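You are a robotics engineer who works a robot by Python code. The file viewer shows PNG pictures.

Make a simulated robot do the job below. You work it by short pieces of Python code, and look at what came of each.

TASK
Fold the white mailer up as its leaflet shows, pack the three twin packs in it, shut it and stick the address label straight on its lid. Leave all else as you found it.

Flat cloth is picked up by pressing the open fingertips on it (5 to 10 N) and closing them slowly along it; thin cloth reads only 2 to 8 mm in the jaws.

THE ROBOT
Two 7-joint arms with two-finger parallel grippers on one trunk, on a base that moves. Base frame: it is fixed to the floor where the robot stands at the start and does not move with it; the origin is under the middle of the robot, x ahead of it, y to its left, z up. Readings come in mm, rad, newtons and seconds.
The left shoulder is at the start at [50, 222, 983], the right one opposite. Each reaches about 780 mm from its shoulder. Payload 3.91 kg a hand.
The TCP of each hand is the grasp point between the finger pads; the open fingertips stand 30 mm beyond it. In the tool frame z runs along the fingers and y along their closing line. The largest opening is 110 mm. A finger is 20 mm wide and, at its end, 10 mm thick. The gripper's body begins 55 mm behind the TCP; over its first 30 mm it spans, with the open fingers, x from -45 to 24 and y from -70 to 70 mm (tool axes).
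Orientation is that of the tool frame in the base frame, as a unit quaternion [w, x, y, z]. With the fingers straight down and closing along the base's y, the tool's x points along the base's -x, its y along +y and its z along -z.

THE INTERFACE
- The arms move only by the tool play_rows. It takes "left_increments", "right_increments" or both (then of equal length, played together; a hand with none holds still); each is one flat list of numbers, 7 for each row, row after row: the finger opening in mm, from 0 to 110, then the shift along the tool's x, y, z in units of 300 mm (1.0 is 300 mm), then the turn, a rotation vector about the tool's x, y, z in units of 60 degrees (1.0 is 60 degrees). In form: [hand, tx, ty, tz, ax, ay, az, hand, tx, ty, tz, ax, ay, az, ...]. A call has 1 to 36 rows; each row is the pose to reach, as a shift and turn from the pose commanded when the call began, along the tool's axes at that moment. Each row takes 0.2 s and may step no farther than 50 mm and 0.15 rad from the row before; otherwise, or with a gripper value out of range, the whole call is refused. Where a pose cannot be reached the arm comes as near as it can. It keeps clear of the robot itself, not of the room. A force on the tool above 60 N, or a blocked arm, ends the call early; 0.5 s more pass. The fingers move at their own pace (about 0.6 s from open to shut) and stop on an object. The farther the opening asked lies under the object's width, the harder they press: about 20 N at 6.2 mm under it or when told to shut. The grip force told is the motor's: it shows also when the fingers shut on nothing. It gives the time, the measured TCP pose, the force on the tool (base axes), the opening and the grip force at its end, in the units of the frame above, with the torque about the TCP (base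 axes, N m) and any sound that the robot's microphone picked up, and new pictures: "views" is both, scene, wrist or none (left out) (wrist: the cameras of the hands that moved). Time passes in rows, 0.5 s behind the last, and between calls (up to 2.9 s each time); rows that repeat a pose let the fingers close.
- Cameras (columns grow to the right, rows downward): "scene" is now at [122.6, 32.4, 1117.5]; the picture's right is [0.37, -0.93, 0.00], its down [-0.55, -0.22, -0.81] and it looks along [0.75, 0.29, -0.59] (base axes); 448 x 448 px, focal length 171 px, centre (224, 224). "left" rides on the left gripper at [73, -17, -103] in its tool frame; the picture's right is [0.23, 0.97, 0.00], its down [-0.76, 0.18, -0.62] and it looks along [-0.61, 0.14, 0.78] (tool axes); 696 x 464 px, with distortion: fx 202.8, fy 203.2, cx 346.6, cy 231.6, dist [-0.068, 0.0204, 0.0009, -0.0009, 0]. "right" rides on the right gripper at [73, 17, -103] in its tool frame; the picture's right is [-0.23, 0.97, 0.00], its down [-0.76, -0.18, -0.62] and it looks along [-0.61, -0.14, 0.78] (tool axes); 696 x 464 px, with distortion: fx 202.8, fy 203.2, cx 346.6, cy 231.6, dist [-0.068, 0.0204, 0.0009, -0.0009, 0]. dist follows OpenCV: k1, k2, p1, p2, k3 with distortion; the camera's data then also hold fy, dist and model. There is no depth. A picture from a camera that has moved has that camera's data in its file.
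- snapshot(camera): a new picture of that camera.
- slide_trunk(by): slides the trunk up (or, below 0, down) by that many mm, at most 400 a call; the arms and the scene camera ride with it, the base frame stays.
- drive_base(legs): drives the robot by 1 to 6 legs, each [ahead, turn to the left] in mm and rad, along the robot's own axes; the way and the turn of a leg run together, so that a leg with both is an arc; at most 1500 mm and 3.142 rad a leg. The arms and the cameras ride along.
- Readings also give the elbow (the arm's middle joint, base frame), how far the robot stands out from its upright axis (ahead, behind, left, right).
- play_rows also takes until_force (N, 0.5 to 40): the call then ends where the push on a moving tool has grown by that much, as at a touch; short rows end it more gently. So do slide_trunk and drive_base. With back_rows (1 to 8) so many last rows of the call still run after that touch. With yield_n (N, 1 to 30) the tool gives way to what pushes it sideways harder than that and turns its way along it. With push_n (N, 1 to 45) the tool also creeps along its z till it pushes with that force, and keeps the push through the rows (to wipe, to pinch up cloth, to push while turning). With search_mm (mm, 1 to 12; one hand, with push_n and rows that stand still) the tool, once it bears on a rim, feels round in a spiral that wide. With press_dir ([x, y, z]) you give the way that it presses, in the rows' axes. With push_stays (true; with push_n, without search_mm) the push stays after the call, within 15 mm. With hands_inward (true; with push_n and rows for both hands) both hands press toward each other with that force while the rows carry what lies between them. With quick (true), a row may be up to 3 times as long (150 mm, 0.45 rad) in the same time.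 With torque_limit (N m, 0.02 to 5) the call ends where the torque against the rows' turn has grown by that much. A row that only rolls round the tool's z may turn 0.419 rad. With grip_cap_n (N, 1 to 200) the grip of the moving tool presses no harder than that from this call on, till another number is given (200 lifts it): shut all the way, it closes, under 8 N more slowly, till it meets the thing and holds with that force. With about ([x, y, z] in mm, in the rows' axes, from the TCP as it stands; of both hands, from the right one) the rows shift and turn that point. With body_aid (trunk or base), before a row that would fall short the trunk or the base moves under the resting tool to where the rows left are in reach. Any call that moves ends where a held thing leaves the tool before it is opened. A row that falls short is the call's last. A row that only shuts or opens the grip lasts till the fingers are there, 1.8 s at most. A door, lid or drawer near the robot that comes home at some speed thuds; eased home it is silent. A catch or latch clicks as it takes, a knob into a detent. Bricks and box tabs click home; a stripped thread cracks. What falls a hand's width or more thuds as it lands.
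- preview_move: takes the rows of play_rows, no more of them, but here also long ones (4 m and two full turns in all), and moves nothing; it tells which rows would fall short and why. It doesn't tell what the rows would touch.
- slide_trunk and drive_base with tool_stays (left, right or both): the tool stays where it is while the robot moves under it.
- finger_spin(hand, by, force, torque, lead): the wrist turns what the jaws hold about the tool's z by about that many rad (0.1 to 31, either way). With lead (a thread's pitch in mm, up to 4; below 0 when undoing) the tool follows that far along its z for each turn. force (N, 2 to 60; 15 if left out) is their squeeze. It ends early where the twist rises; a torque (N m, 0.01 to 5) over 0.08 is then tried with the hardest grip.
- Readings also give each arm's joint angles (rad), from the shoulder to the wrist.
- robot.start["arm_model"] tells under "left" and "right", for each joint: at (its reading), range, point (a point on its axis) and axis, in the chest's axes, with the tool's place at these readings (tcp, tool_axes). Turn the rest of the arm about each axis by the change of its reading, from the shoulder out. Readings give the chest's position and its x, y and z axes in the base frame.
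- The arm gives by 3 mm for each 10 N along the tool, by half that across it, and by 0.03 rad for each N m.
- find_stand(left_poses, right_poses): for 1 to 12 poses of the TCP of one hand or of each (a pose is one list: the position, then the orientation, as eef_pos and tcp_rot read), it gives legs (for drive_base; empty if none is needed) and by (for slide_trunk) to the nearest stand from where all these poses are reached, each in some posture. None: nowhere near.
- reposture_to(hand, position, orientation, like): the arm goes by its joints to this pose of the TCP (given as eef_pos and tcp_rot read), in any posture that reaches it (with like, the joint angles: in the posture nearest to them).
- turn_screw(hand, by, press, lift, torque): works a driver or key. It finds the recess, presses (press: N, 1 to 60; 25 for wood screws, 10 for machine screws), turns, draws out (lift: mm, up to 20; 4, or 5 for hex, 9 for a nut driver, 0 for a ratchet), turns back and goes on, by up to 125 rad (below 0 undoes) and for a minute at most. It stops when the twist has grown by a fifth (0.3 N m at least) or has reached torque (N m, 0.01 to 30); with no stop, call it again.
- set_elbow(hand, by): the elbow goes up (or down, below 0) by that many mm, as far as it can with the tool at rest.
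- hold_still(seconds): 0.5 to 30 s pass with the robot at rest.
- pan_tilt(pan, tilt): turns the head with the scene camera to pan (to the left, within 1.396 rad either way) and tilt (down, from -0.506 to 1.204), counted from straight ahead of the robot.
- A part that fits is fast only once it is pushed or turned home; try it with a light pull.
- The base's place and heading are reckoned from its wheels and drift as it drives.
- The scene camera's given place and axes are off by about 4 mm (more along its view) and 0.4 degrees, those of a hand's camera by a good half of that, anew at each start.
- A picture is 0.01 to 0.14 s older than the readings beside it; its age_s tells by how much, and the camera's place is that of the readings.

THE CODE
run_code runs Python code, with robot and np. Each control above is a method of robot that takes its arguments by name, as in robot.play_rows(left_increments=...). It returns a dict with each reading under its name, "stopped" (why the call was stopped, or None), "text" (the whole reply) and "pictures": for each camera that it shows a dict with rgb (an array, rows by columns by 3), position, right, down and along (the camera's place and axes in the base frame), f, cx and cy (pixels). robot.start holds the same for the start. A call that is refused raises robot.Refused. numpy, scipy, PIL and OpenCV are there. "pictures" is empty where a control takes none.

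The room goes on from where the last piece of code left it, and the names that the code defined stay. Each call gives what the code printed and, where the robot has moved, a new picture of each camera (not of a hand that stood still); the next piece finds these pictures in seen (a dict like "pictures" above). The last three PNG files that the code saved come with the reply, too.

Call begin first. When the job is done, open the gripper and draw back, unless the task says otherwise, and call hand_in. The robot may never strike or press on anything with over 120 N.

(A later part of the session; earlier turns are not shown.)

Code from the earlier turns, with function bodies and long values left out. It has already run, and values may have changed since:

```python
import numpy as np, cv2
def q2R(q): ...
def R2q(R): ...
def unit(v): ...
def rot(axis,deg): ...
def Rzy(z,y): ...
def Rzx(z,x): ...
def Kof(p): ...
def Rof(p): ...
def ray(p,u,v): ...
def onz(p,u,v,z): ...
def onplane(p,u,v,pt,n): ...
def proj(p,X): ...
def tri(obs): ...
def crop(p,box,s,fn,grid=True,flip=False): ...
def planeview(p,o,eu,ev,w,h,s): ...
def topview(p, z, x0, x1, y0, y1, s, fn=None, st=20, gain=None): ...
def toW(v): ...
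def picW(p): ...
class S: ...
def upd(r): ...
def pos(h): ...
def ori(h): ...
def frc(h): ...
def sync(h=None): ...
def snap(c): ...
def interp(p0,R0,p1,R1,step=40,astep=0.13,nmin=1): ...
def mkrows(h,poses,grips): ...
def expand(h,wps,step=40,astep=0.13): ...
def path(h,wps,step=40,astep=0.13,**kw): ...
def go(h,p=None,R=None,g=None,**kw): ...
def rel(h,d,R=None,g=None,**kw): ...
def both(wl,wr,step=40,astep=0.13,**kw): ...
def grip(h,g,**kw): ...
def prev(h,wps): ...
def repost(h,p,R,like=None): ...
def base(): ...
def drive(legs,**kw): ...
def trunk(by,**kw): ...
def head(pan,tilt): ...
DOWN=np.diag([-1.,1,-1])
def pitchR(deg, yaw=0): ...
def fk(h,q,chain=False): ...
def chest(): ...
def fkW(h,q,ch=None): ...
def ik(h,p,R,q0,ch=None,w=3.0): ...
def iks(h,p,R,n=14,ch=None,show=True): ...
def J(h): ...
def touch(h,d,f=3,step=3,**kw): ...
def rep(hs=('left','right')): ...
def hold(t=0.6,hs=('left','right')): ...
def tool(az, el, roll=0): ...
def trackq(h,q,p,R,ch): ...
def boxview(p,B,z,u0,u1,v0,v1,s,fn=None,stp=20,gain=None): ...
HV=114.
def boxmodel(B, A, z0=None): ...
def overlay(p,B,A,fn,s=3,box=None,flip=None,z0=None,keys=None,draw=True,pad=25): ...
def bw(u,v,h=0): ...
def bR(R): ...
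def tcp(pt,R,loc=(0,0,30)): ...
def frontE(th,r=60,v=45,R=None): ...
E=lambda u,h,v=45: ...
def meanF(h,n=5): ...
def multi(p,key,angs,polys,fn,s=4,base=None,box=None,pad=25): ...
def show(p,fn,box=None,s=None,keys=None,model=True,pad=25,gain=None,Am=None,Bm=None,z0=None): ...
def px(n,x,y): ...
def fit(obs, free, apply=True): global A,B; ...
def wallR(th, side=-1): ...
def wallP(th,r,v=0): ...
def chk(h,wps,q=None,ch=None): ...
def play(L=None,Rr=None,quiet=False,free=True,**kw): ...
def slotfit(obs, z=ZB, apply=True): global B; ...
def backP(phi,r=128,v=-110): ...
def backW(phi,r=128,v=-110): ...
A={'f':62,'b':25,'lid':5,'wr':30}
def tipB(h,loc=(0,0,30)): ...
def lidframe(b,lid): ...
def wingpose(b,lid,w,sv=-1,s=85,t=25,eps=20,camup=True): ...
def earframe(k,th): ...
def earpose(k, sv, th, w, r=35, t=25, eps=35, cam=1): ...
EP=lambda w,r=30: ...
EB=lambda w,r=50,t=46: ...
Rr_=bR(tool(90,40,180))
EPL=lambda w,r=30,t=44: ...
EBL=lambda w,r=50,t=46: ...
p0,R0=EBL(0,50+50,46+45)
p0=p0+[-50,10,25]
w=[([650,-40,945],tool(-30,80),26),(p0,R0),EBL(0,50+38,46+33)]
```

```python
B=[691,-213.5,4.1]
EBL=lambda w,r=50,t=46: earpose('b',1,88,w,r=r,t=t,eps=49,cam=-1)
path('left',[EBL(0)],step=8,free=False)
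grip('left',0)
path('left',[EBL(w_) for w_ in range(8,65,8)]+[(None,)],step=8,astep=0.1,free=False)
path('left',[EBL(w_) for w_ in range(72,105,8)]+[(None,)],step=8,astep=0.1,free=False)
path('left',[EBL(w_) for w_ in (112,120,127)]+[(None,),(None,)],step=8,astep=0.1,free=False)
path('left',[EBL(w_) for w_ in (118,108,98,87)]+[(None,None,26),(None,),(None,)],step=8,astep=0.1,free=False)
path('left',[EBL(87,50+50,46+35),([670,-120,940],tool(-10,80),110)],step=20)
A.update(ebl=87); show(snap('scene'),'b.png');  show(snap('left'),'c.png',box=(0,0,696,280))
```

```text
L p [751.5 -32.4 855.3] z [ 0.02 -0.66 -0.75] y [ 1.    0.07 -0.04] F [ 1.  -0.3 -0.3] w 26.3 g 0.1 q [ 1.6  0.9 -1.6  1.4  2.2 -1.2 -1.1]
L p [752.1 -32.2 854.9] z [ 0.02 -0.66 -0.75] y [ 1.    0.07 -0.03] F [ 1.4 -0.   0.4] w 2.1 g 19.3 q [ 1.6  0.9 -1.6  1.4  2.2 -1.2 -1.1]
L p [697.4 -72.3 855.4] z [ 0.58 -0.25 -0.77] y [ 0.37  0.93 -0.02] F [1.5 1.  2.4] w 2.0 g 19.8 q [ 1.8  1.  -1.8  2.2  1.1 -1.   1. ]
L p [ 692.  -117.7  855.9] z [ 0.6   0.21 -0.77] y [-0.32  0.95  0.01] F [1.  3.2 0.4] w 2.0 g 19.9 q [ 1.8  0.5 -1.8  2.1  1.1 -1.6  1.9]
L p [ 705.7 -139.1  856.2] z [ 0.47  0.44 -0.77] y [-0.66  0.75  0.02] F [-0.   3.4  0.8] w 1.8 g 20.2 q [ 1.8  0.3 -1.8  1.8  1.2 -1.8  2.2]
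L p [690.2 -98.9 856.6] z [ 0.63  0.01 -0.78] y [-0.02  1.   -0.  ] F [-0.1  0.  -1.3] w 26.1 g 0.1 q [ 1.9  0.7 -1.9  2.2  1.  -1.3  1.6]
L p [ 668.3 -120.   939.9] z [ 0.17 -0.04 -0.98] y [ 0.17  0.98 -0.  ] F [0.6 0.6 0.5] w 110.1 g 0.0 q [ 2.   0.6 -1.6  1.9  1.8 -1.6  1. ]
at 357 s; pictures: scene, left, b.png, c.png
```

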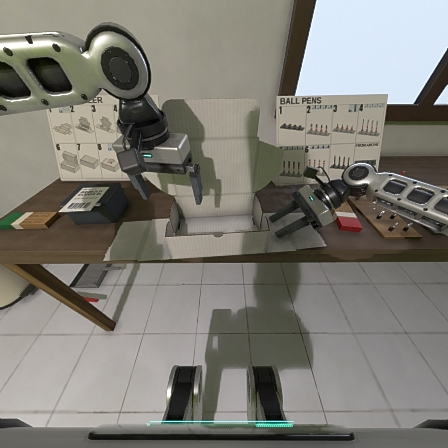

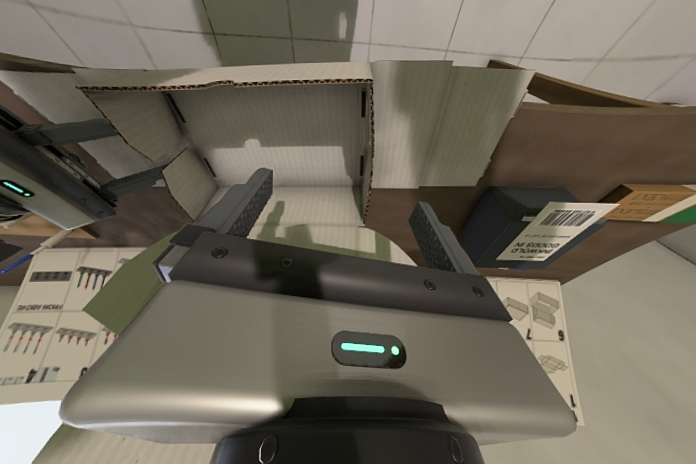

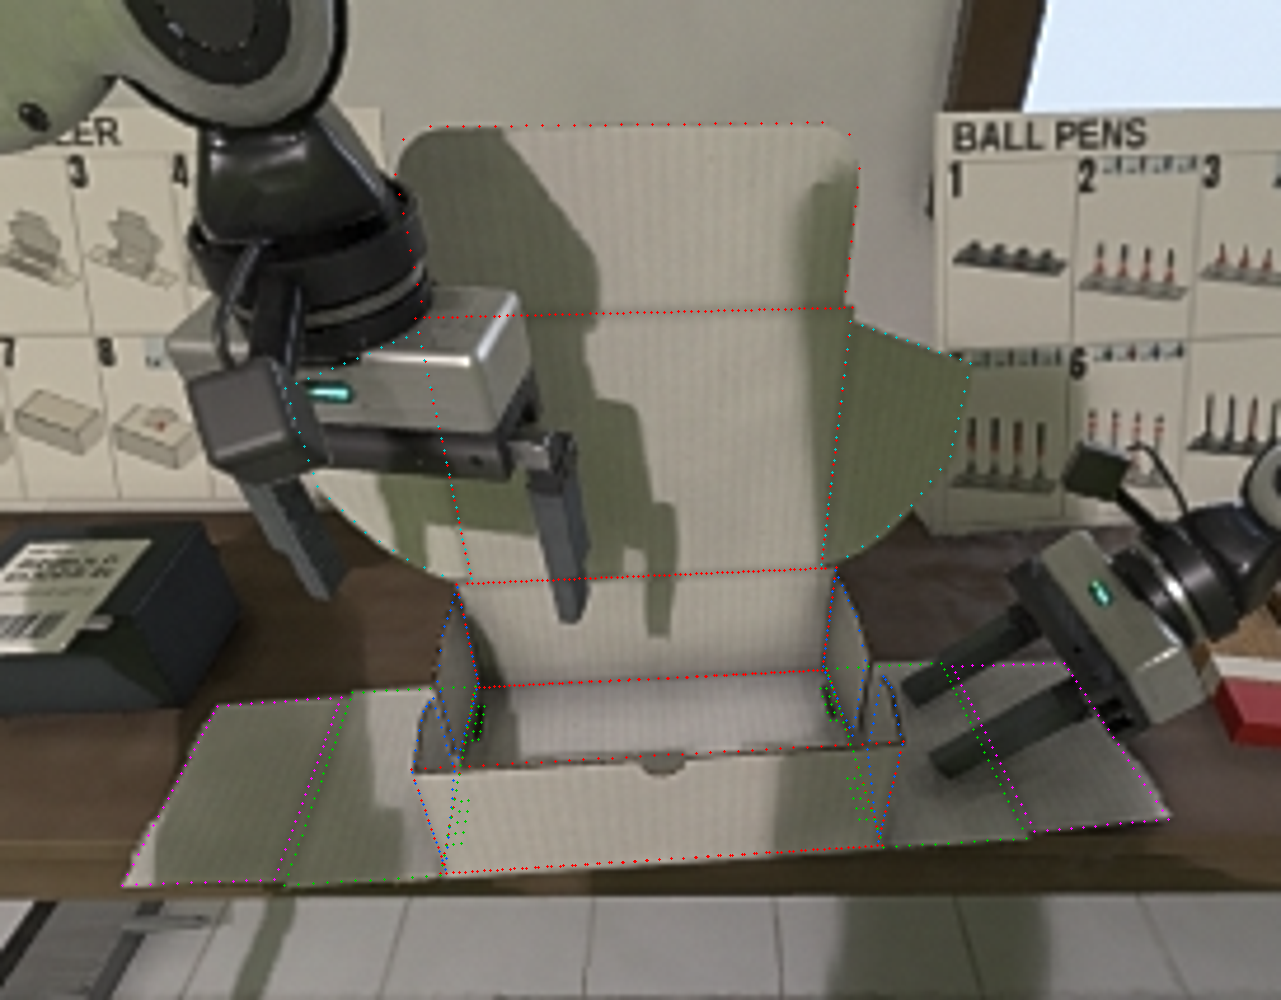

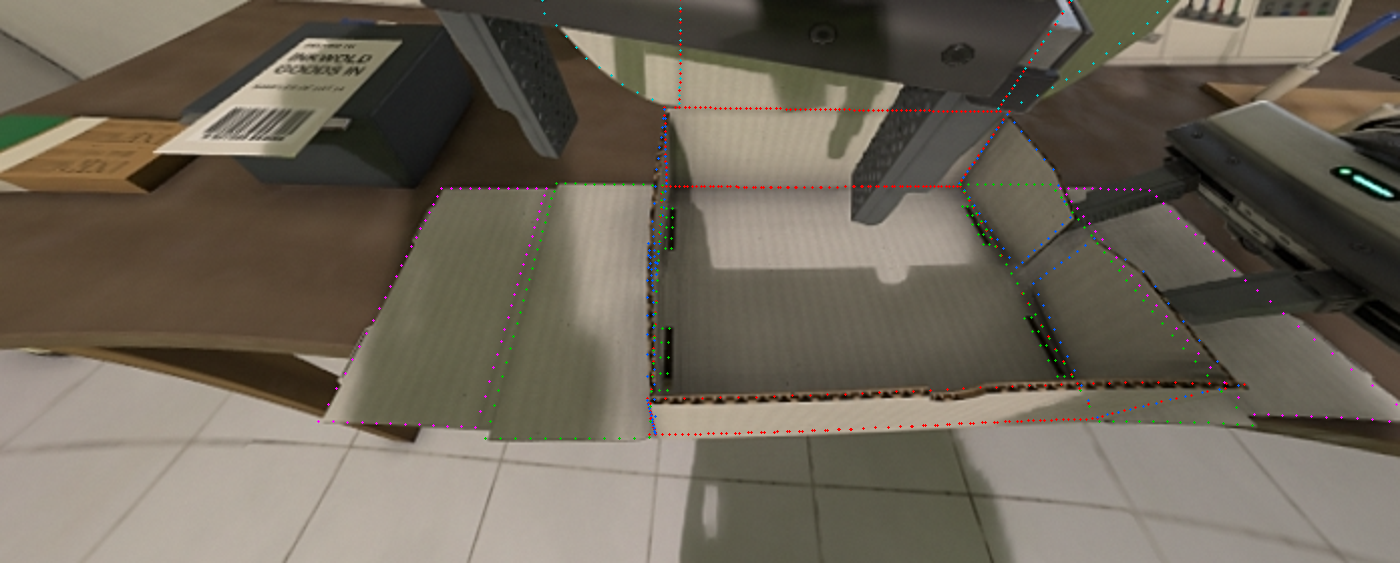

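```python
rel('right',[0,0,16],step=5); rel('right',[0,-10,70])
go('left',[620,0,930],tool(-30,70),g=0)
RD=bR(DOWN)
path('right',[([690,-420,930],tool(-45,88),60),(bw(0,-62,135),RD)],step=30)
path('right',[(bw(-2,-60,45),RD),(bw(-2,-60,17),RD),(None,)],step=8,free=False)
Rk=bR(tool(-45,50))
HK=lambda u,v,h,R=None: (tcp(bw(u,v,h),Rk if R is None else R),Rk if R is None else R)
w=[HK(-100,250,60),HK(-100,250,-58),HK(-56,232,-58)]
chk('left',w+[HK(-50,152,115)]); prev('left',w)
show(snap('scene'),'b.png')
```

```text
R p [ 702.7 -394.1  815.3] z [-0.06  0.76 -0.65] y [ 1.    0.08 -0.  ] F [-0.   0.3 -0.3] w 50.4 g 0.0 q [ 1.3  1.  -1.3  1.6  2.2 -1.2  1.9]
R p [ 702.9 -406.4  887.5] z [-0.06  0.76 -0.65] y [ 1.    0.08 -0.  ] F [-0.4  0.3 -0.1] w 50.4 g 0.1 q [ 1.4  1.  -1.3  1.6  2.2 -1.3  2. ]
L p [622.    0.8 929.7] z [ 0.3  -0.17 -0.94] y [0.5  0.87 0.  ] F [ 0.1 -0.3  0.4] w 0.0 g 15.6 q [ 2.   1.2 -1.6  2.2  1.8 -1.5  0.5]
R p [ 693.6 -275.3  918.7] z [-0.01  0.   -1.  ] y [-0.08  1.    0.  ] F [ 0.2  0.3 -0.1] w 60.1 g 0.1 q [ 1.7  0.3 -1.4  1.5  1.7 -1.8  1.1]
R p [ 693.9 -273.9  813.9] z [ 0.01  0.   -1.  ] y [-0.07  1.    0.  ] F [-2.3 -2.7 26.8] w 60.6 g 0.2 q [ 1.6  0.4 -1.5  1.6  1.6 -1.6  1.2]
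   [559.  41. 866.] [ 1.2  1.9 -1.2  2.5  1.7 -0.8 -0.1] err 6.9 m 0.0 elb [ 226.  280. 1023.] wr [ 468.  124. 1012.]
   [559.  41. 748.] [ 0.5  1.8 -1.1  2.4  1.1 -0.4  0.2] err 0.0 m 0.01 elb [ 278.  286. 1037.] wr [466. 121. 893.]
   [604.  27. 748.] [ 0.5  1.6 -0.9  2.3  1.2 -0.6  0.2] err 0.0 m 0.17 elb [309. 289. 988.] wr [512. 106. 893.]
   [616. -53. 921.] [ 1.4  1.3 -1.   2.4  1.5 -1.2  0.5] err 0.0 m 0.06 elb [395. 272. 983.] wr [ 523.   27. 1066.]
left hand would fall short: row 2 (row 2: joint 4 at its end (1 is at the shoulder); short by 118.0 mm and 0.0 rad; another posture of the arm reaches the last pose; with body_aid the robot looks for a place from which the rows are in reach)
at 369 s; pictures: scene, right, left, b.png
```

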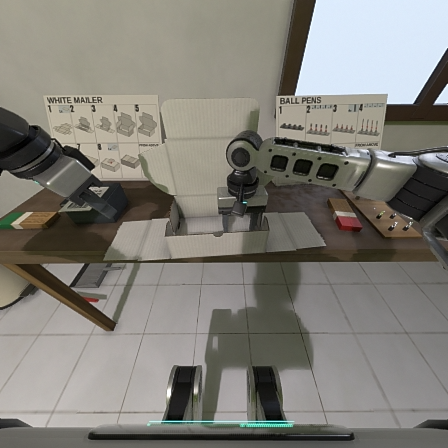

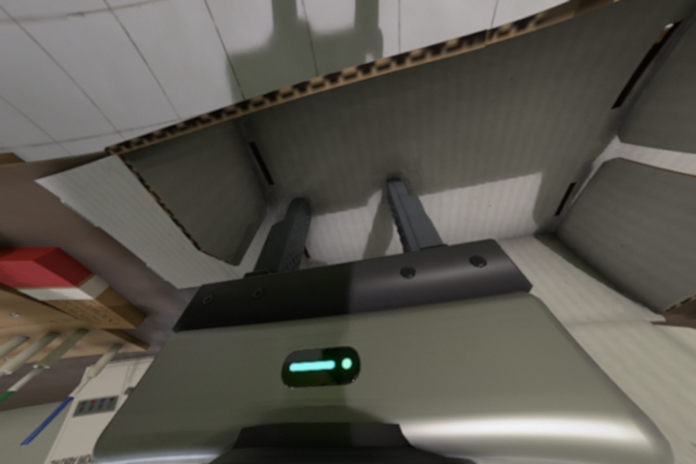

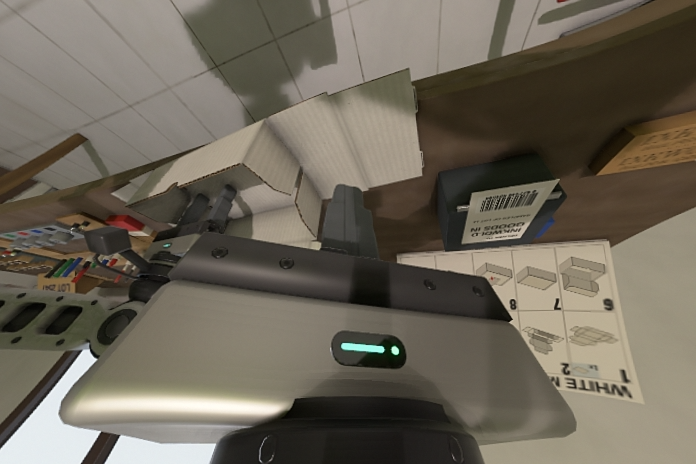

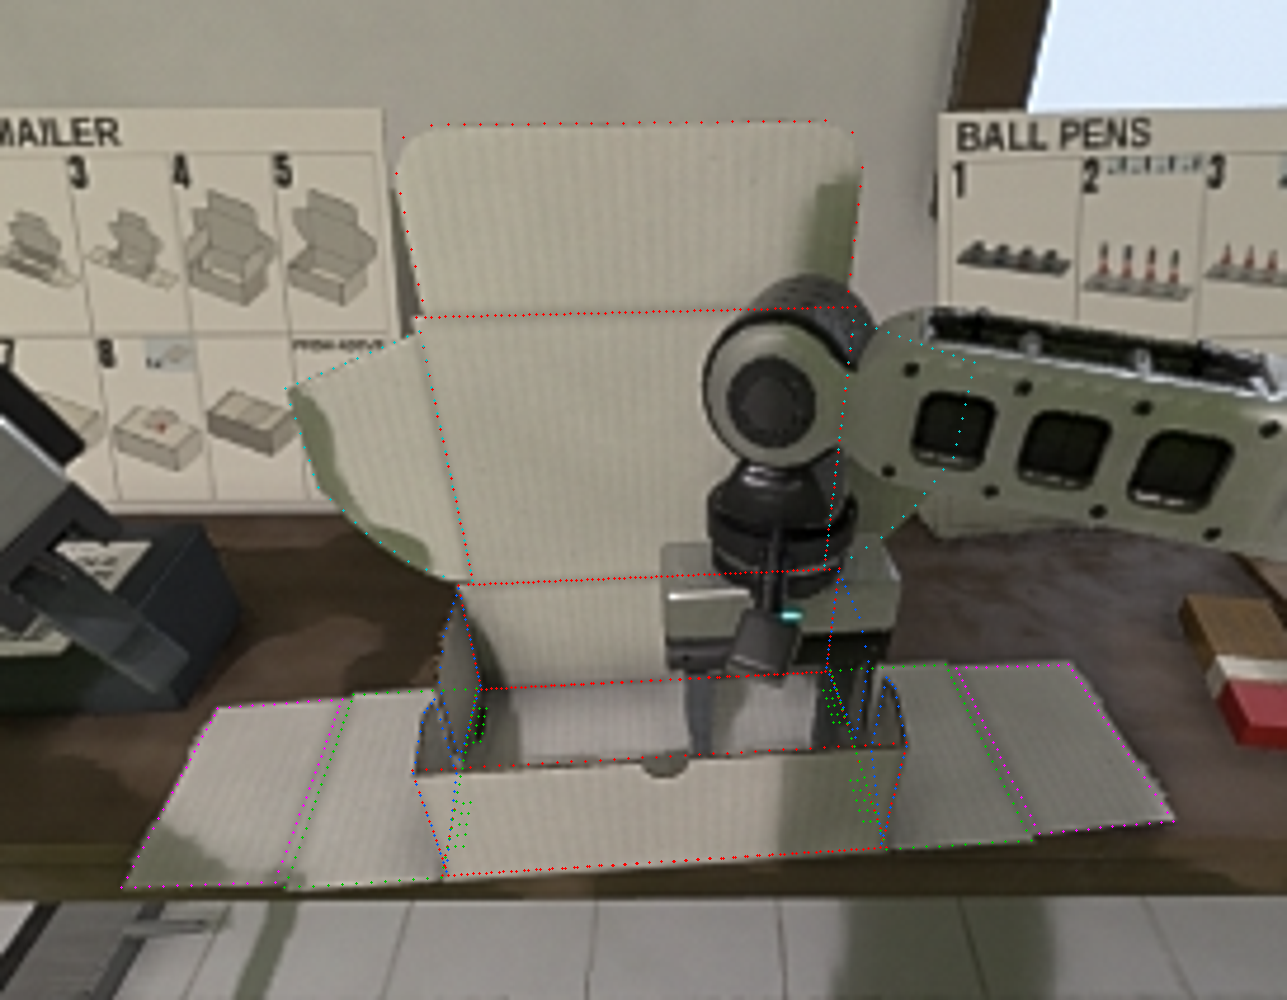

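```python
def Rside(el,sv=1,yaw=0):
    a=np.radians(el); return bR(rot([0,0,1],sv*yaw)@Rzx([0,-sv*np.cos(a),-np.sin(a)],[-1,0,0]))
def SP(u,v,h,el,yaw=0,sv=1,g=None):
    R=Rside(el,sv,yaw); return (tcp(bw(u,sv*v,h),R),R,g)
w=[SP(-80,310,90,50,25),SP(-75,300,-47,50,25),SP(-56,255,-47,50,25)]
chk('left',w+[SP(-56,250,30,50,25),SP(-10,130,130,42,0),SP(-5,111,20,90,0)]); prev('left',w)
path('left',w[:2],step=20)
show(snap('left'),'c.png',box=(0,0,696,280))
```

```text
[580. 107. 896.] [ 1.5  1.8 -1.3  2.1  2.2 -1.2  0.8] err 0.0 m 0.31 elb [ 244.  286. 1001.] wr [ 520.  214. 1041.]
   [585.  97. 759.] [ 1.   1.7 -1.4  2.1  2.1 -0.7  0.5] err 0.0 m 0.38 elb [ 271.  288. 1009.] wr [526. 204. 904.]
   [608.  54. 759.] [ 0.8  1.6 -1.1  2.1  1.9 -0.7  0.8] err 0.0 m 0.38 elb [305. 290. 992.] wr [548. 160. 904.]
   [608.  49. 836.] [ 0.9  1.7 -1.   2.2  2.  -0.9  0.9] err 0.0 m 0.32 elb [ 294.  290. 1004.] wr [549. 155. 981.]
   [670. -62. 933.] [ 1.1  1.  -0.8  1.9  2.  -1.4  0.9] err 0.0 m 0.4 elb [454. 236. 934.] wr [ 660.   78. 1060.]
   [ 678. -103.  833.] [ 1.7  0.6 -1.7  1.8  1.7 -1.5  1.2] err 0.0 m 0.48 elb [ 541.  151. 1031.] wr [ 678. -103. 1023.]
every row is in reach
L p [582.1  96.3 759.8] z [ 0.31 -0.56 -0.77] y [-0.37  0.67 -0.64] F [-0.8  0.2  0. ] w 0.0 g 15.6 q [ 1.7  1.8 -2.   2.1  2.  -0.8  0.6]
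at 373 s; pictures: scene, left, c.png
```

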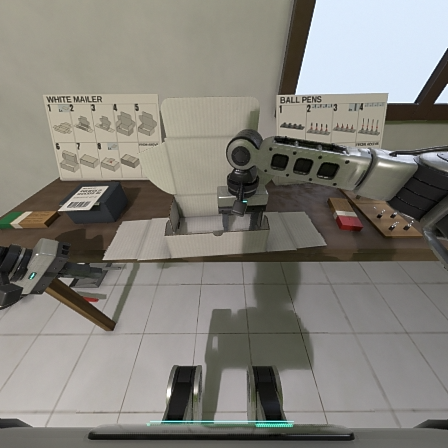

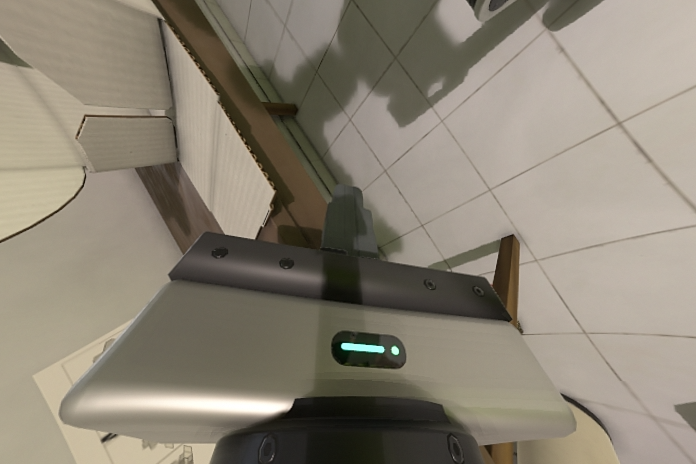

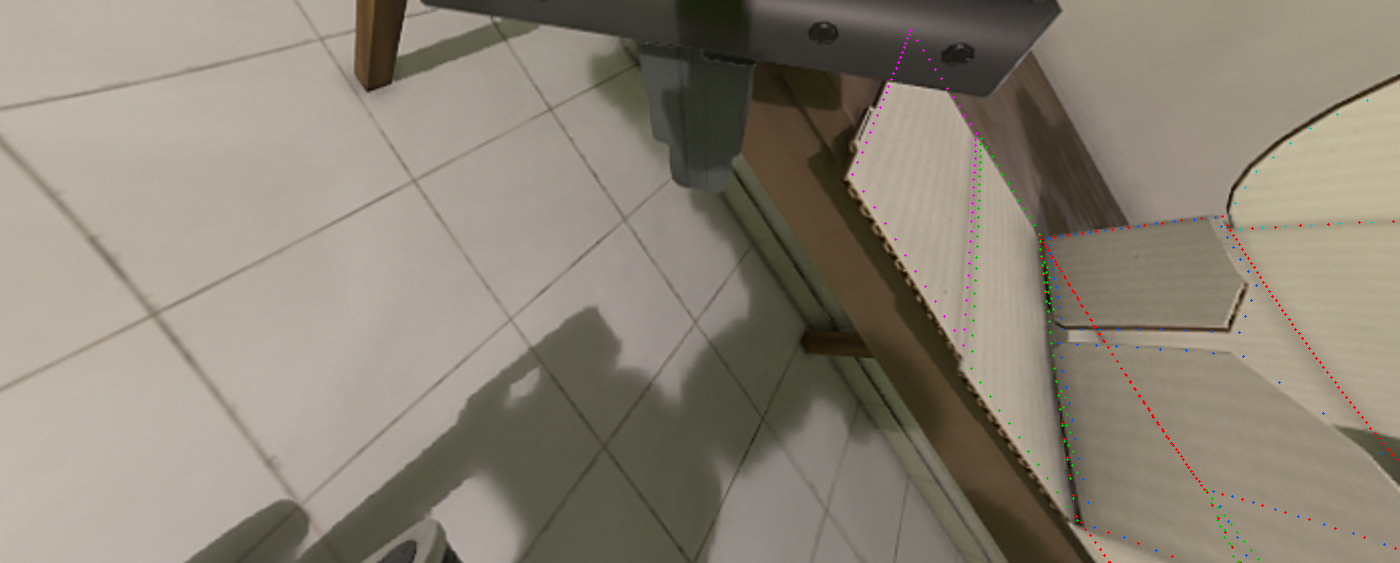

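```python
def KP(rho,phi,u,el,yaw,sv=1,g=0):
    # upper tip edge of the inner finger at polar (rho,phi) about the side crease
    R=Rside(el,sv,yaw); a=np.radians(phi)
    K=bw(u,sv*(HV+rho*np.cos(a)+1.7*np.sin(a)),-1.7+rho*np.sin(a)-1.7*np.cos(a))
    return (tcp(K,R,(0,-sv*(g/2+10),30)),R,g)
print(Rside(50)[:,1])
path('left',[KP(136,-17,-52,50,25)],step=6,free=False)
path('left',[KP(136,p_,-52,50,25) for p_ in (-12,-6,0,6)]+[(None,)],step=5,free=False)
show(snap('scene'),'a.png',Am={**A,'sl':18})
path('left',[KP(135,p_,-52,50,25) for p_ in (12,20)]+[(None,)],step=6,free=False)
path('left',[KP(134,30,-45,48,18),KP(133,40,-32,46,10),KP(132,50,-20,44,4),KP(131,60,-12,42,0),(None,)],step=7,free=False)
A.update(sl=58,rl=2,il=2); rep('right')
show(snap('scene'),'b.png'); show(snap('left'),'c.png',box=(0,0,696,280))
```

```text
[-0.055  0.764 -0.643]
L p [607.   48.4 755.9] z [ 0.31 -0.56 -0.77] y [-0.37  0.67 -0.64] F [-1.2  1.2 -0.7] w 0.0 g 15.2 q [ 1.6  1.6 -1.9  2.1  1.9 -0.7  0.8]
L p [608.   54.6 809.8] z [ 0.31 -0.56 -0.77] y [-0.37  0.67 -0.64] F [ 0.4  0.2 -1. ] w 0.0 g 15.3 q [ 1.7  1.6 -1.8  2.2  1.9 -0.9  0.9]
L p [608.4  46.6 839.9] z [ 0.31 -0.56 -0.77] y [-0.37  0.67 -0.64] F [-0.5  0.9 -0.8] w 0.0 g 15.6 q [ 1.7  1.6 -1.7  2.2  1.9 -1.   1. ]
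L p [664.3  -5.4 905.5] z [ 0.06 -0.74 -0.67] y [-0.05  0.67 -0.74] F [-1.1  0.8 -0.8] w 0.0 g 14.8 q [ 1.7  1.3 -1.6  1.8  2.3 -1.2  0.5]
R p [ 694.1 -273.8  813.9] z [ 0.01  0.   -1.  ] y [-0.07  1.    0.  ] F [-2.5 -2.9 24.9] w 60.6 g 0.3 q [ 1.6  0.4 -1.5  1.6  1.6 -1.6  1.2]
at 384 s; pictures: scene, left, a.png, b.png, c.png
```

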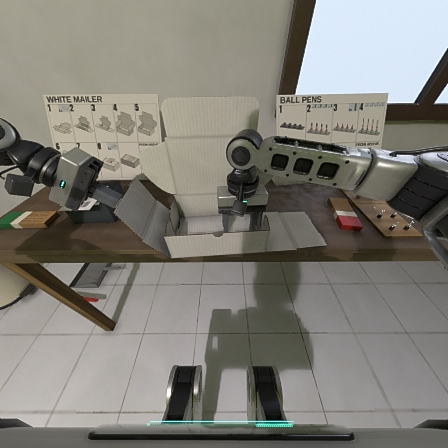

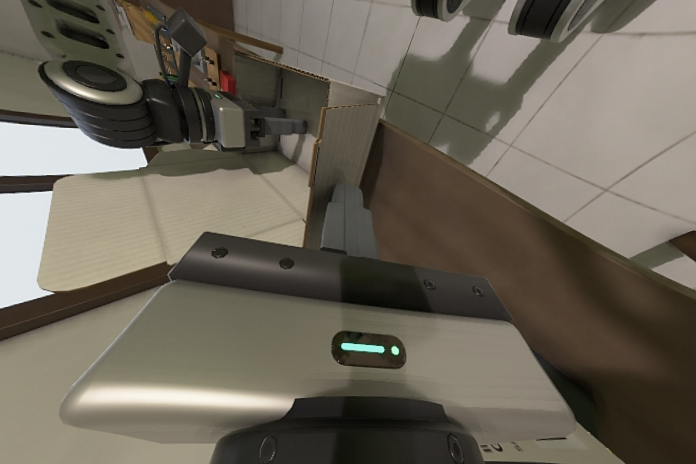

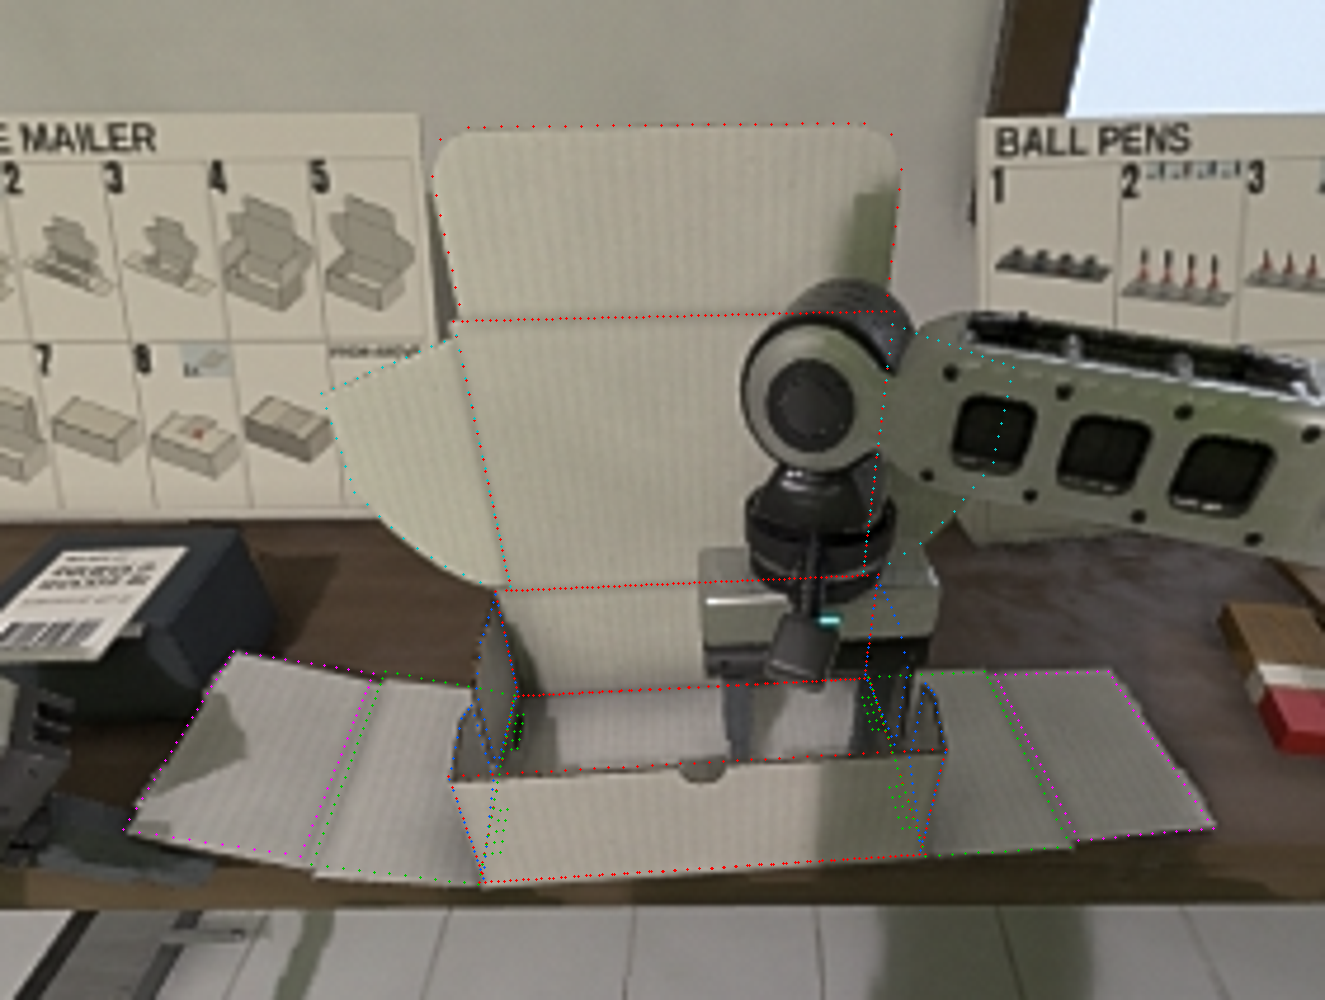

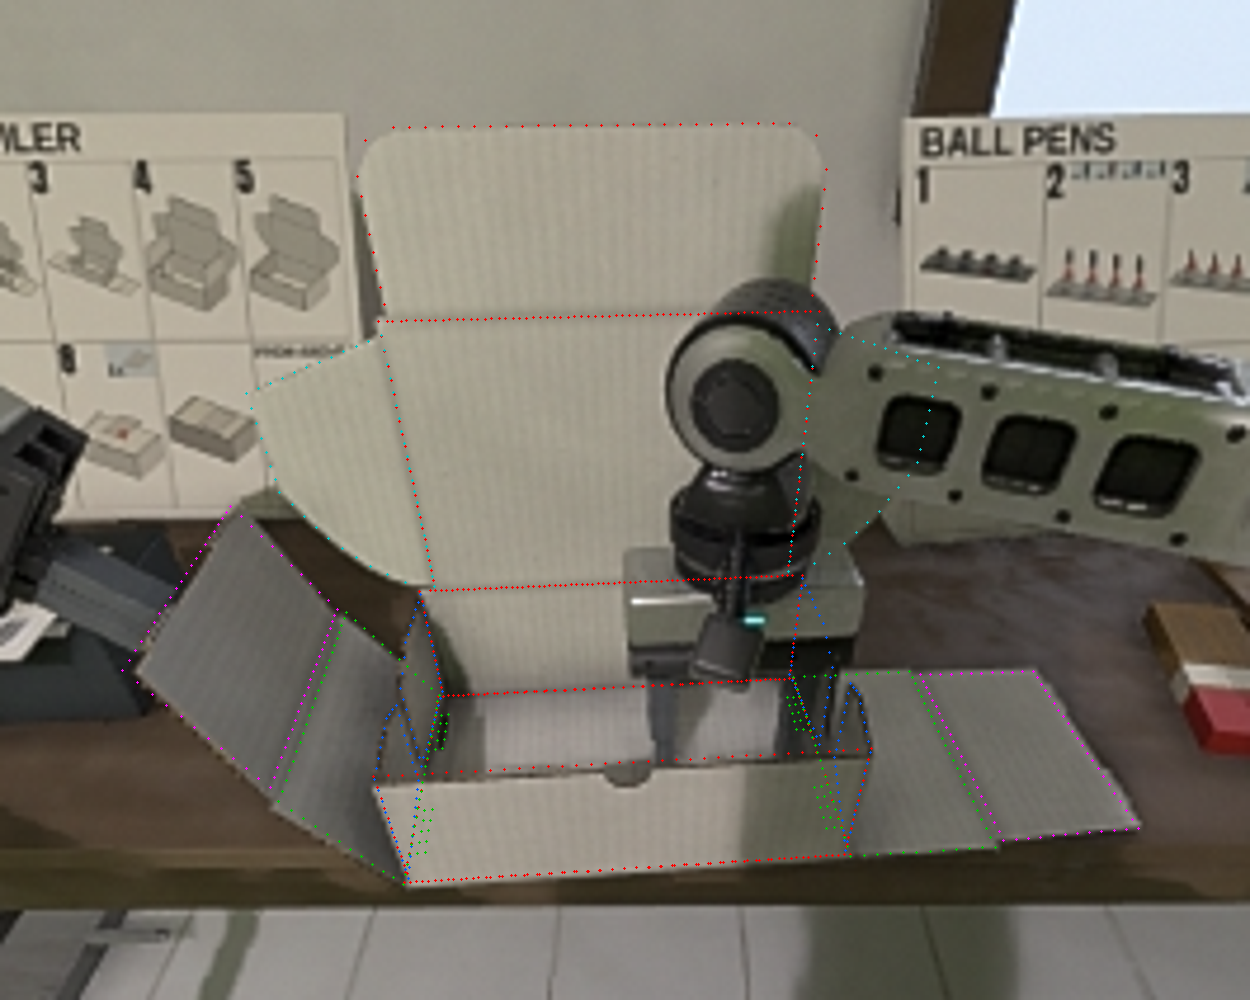

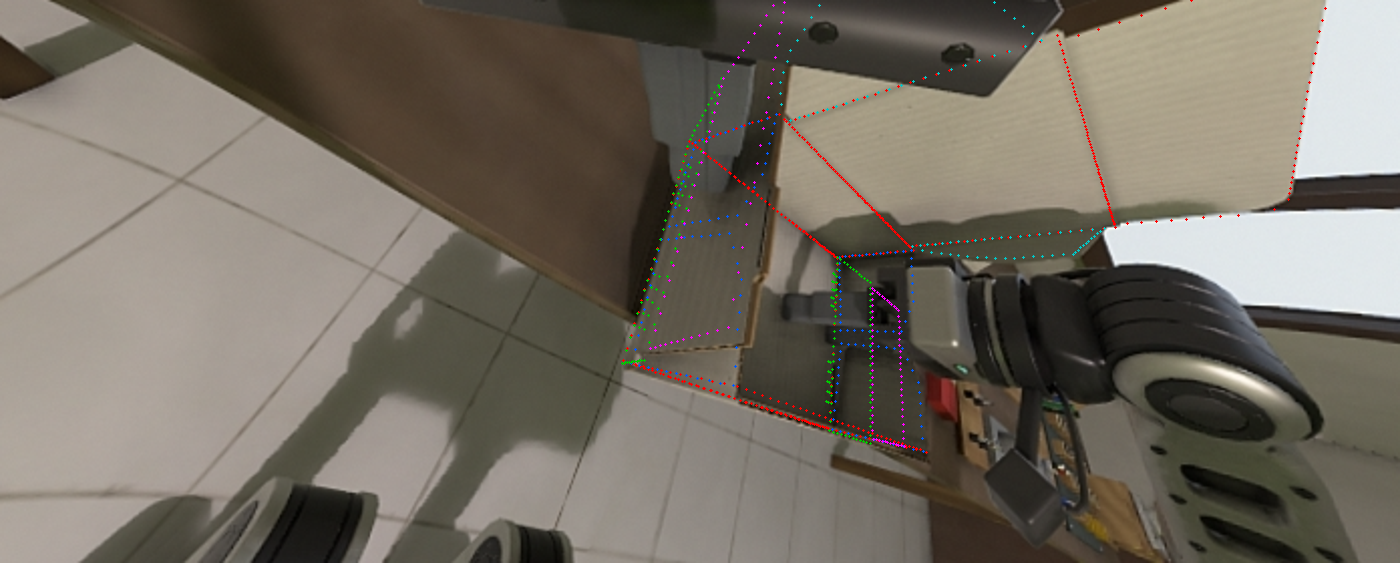

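```python
path('left',[KP(131,60+4*i,-12+i,42,0,g=min(68,10*i)) for i in range(1,8)]+[(None,)],step=10,free=False)
def Ci(psi,d=50):
    a=np.radians(psi); ih=np.array([HV-6*np.sin(a/2),75.3+6*np.cos(a/2)])
    return ih+d*np.array([-np.sin(a),np.cos(a)])+1.7*np.array([np.cos(a),np.sin(a)])
def RP(psi,el,g=None,sv=1,u=-4,d=50,gap=1.0):
    C=Ci(psi,d); R=Rside(el,sv)
    if g is None: g=(HV+1.7+gap-C[0])/np.sin(np.radians(el))
    off=10 if psi<el else 0
    return (tcp(bw(u,sv*C[0],C[1]),R,(0,-sv*(g/2+off),30)),R,float(g))
A.update(sl=88,rl=1,il=1); show(snap('scene'),'a.png')
path('left',[RP(p_,42,68) for p_ in (0,6,12,18)]+[(None,),(None,)],step=5,free=False)
path('left',[RP(p_,42,68) for p_ in (26,34,41)]+[(None,),(None,)],step=5,free=False)
A.update(sl=90,rl=20,il=20); rep('right')
show(snap('scene'),'b.png'); show(snap('left'),'c.png',box=(0,0,696,280))
```

```text
L p [674.  -41.  898.9] z [ 0.06 -0.74 -0.67] y [-0.05  0.67 -0.74] F [-0.7  0.8  0.9] w 67.9 g 0.1 q [ 1.8  1.2 -1.7  1.8  2.3 -1.1  0.6]
L p [677.7 -62.1 900.2] z [ 0.06 -0.74 -0.67] y [-0.05  0.67 -0.74] F [ 0.   1.4 -0.1] w 67.5 g 0.0 q [ 1.8  1.1 -1.7  1.8  2.3 -1.   0.6]
L p [677.6 -81.6 890.4] z [ 0.06 -0.74 -0.67] y [-0.05  0.66 -0.75] F [-0.   1.9  2.5] w 67.5 g 0.1 q [ 1.8  1.1 -1.7  1.9  2.3 -1.   0.7]
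R p [ 694.1 -273.7  813.9] z [ 0.01  0.   -1.  ] y [-0.07  1.    0.  ] F [-2.4 -3.  25.3] w 60.6 g 0.4 q [ 1.6  0.4 -1.5  1.6  1.6 -1.6  1.2]
at 389 s; pictures: scene, left, a.png, b.png, c.png
```

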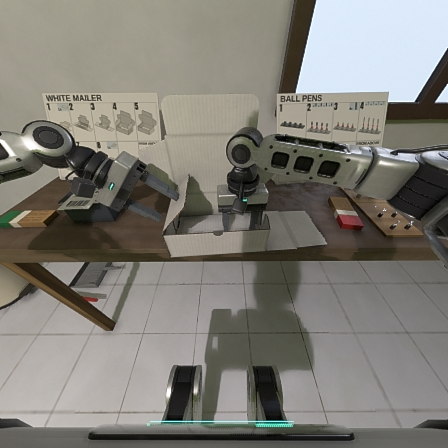

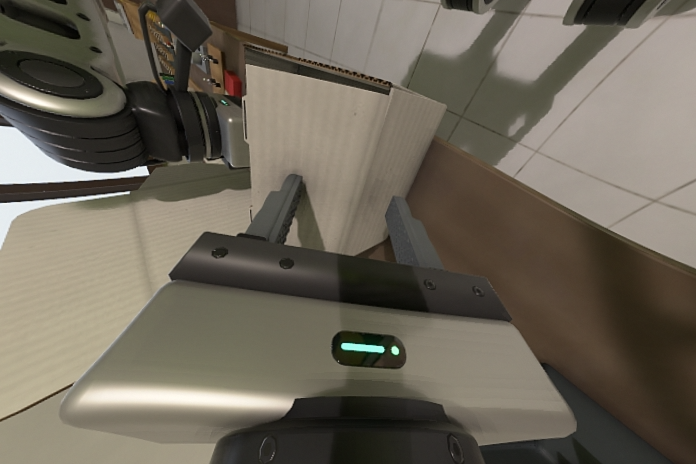

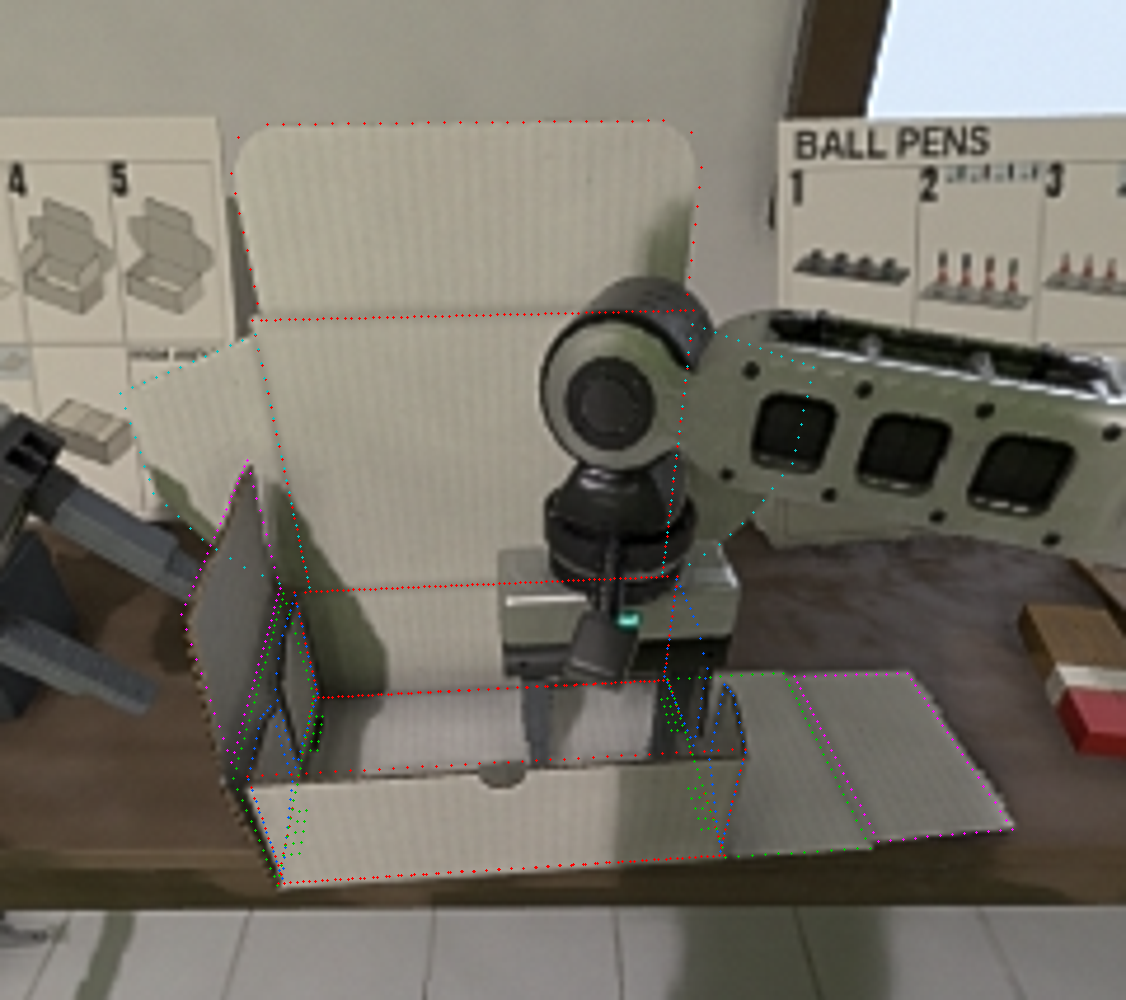

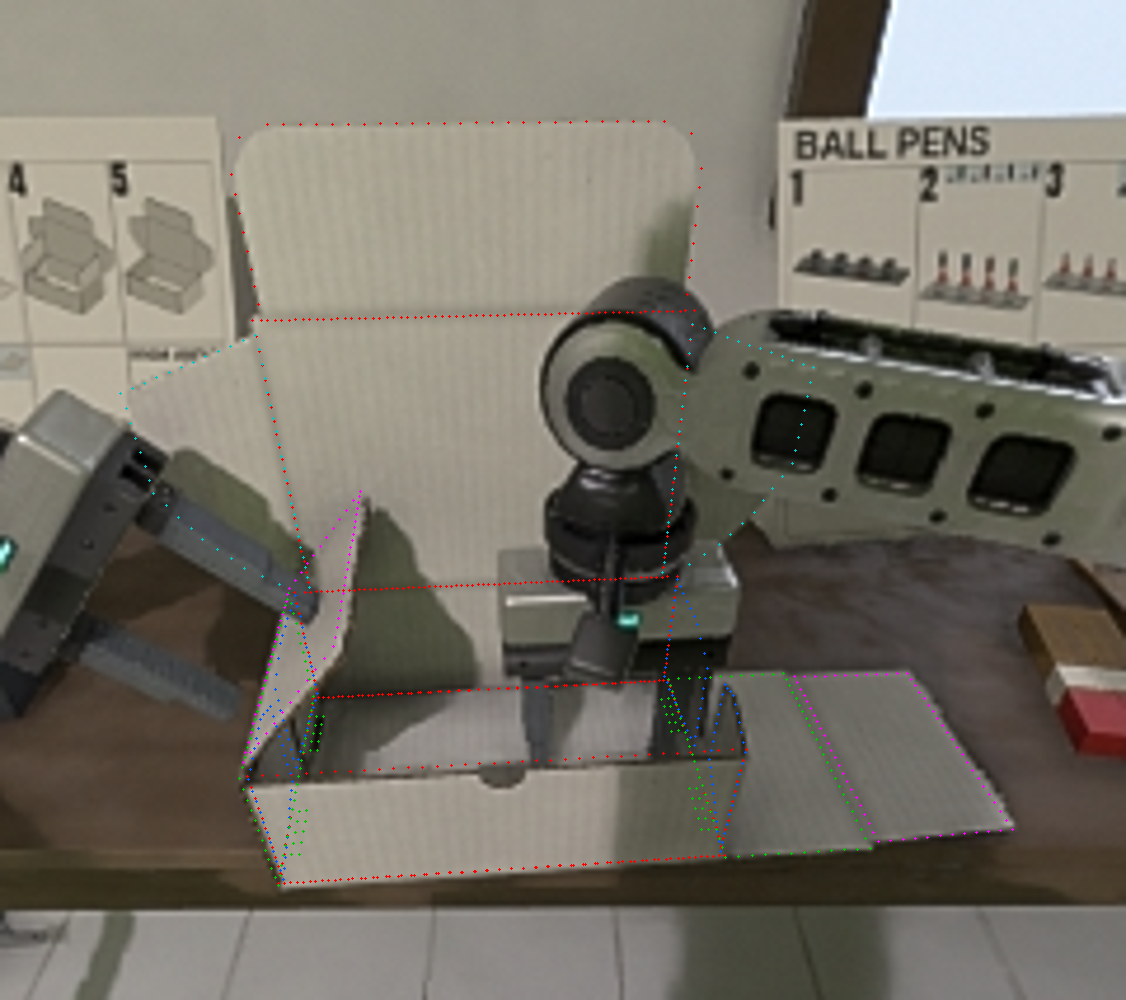

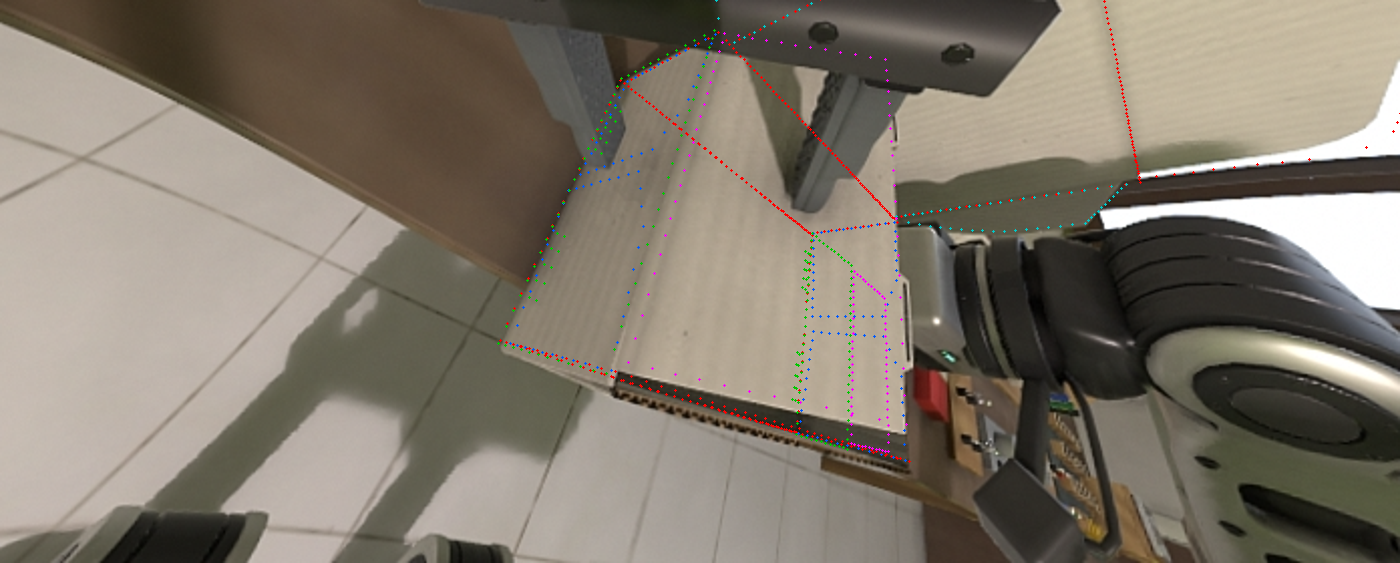

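```python
seq=[(48,45,68),(56,47,68),(64,49,68),(72,52,68),(80,56,68),(88,59,None),(96,63,None),(104,67,None)]
W=[RP(*s_) for s_ in seq]; print([round(w_[2],1) for w_ in W])
path('left',W[:5]+[(None,),(None,)],step=6,astep=0.05,free=False)
path('left',W[5:]+[(None,),(None,)],step=6,astep=0.05,free=False)
A.update(sl=90,rl=52,il=52); rep('right')
show(snap('scene'),'b.png',keys=['base','f','b','sl','il']); show(snap('left'),'c.png',box=(0,0,696,280),keys=['f','sl','il'])
```

```text
[68.0, 68.0, 68.0, 68.0, 68.0, 66.2, 64.0, 61.2]
L p [ 679.7 -108.5  879.4] z [ 0.04 -0.56 -0.83] y [-0.06  0.83 -0.56] F [-1.1  1.3  0.8] w 67.9 g 0.8 q [ 1.9  0.9 -1.8  1.9  2.1 -1.1  0.9]
L p [ 679.6 -113.7  865.7] z [ 0.03 -0.39 -0.92] y [-0.07  0.92 -0.39] F [-0.3 -0.1  2. ] w 61.3 g 0.4 q [ 1.9  0.8 -1.8  1.8  2.  -1.1  1. ]
R p [ 694.1 -273.7  813.9] z [ 0.01  0.   -1.  ] y [-0.07  1.    0.  ] F [-1.6 -1.9 25. ] w 60.6 g 0.3 q [ 1.6  0.4 -1.5  1.6  1.6 -1.6  1.2]
at 394 s; pictures: scene, left, b.png, c.png
```

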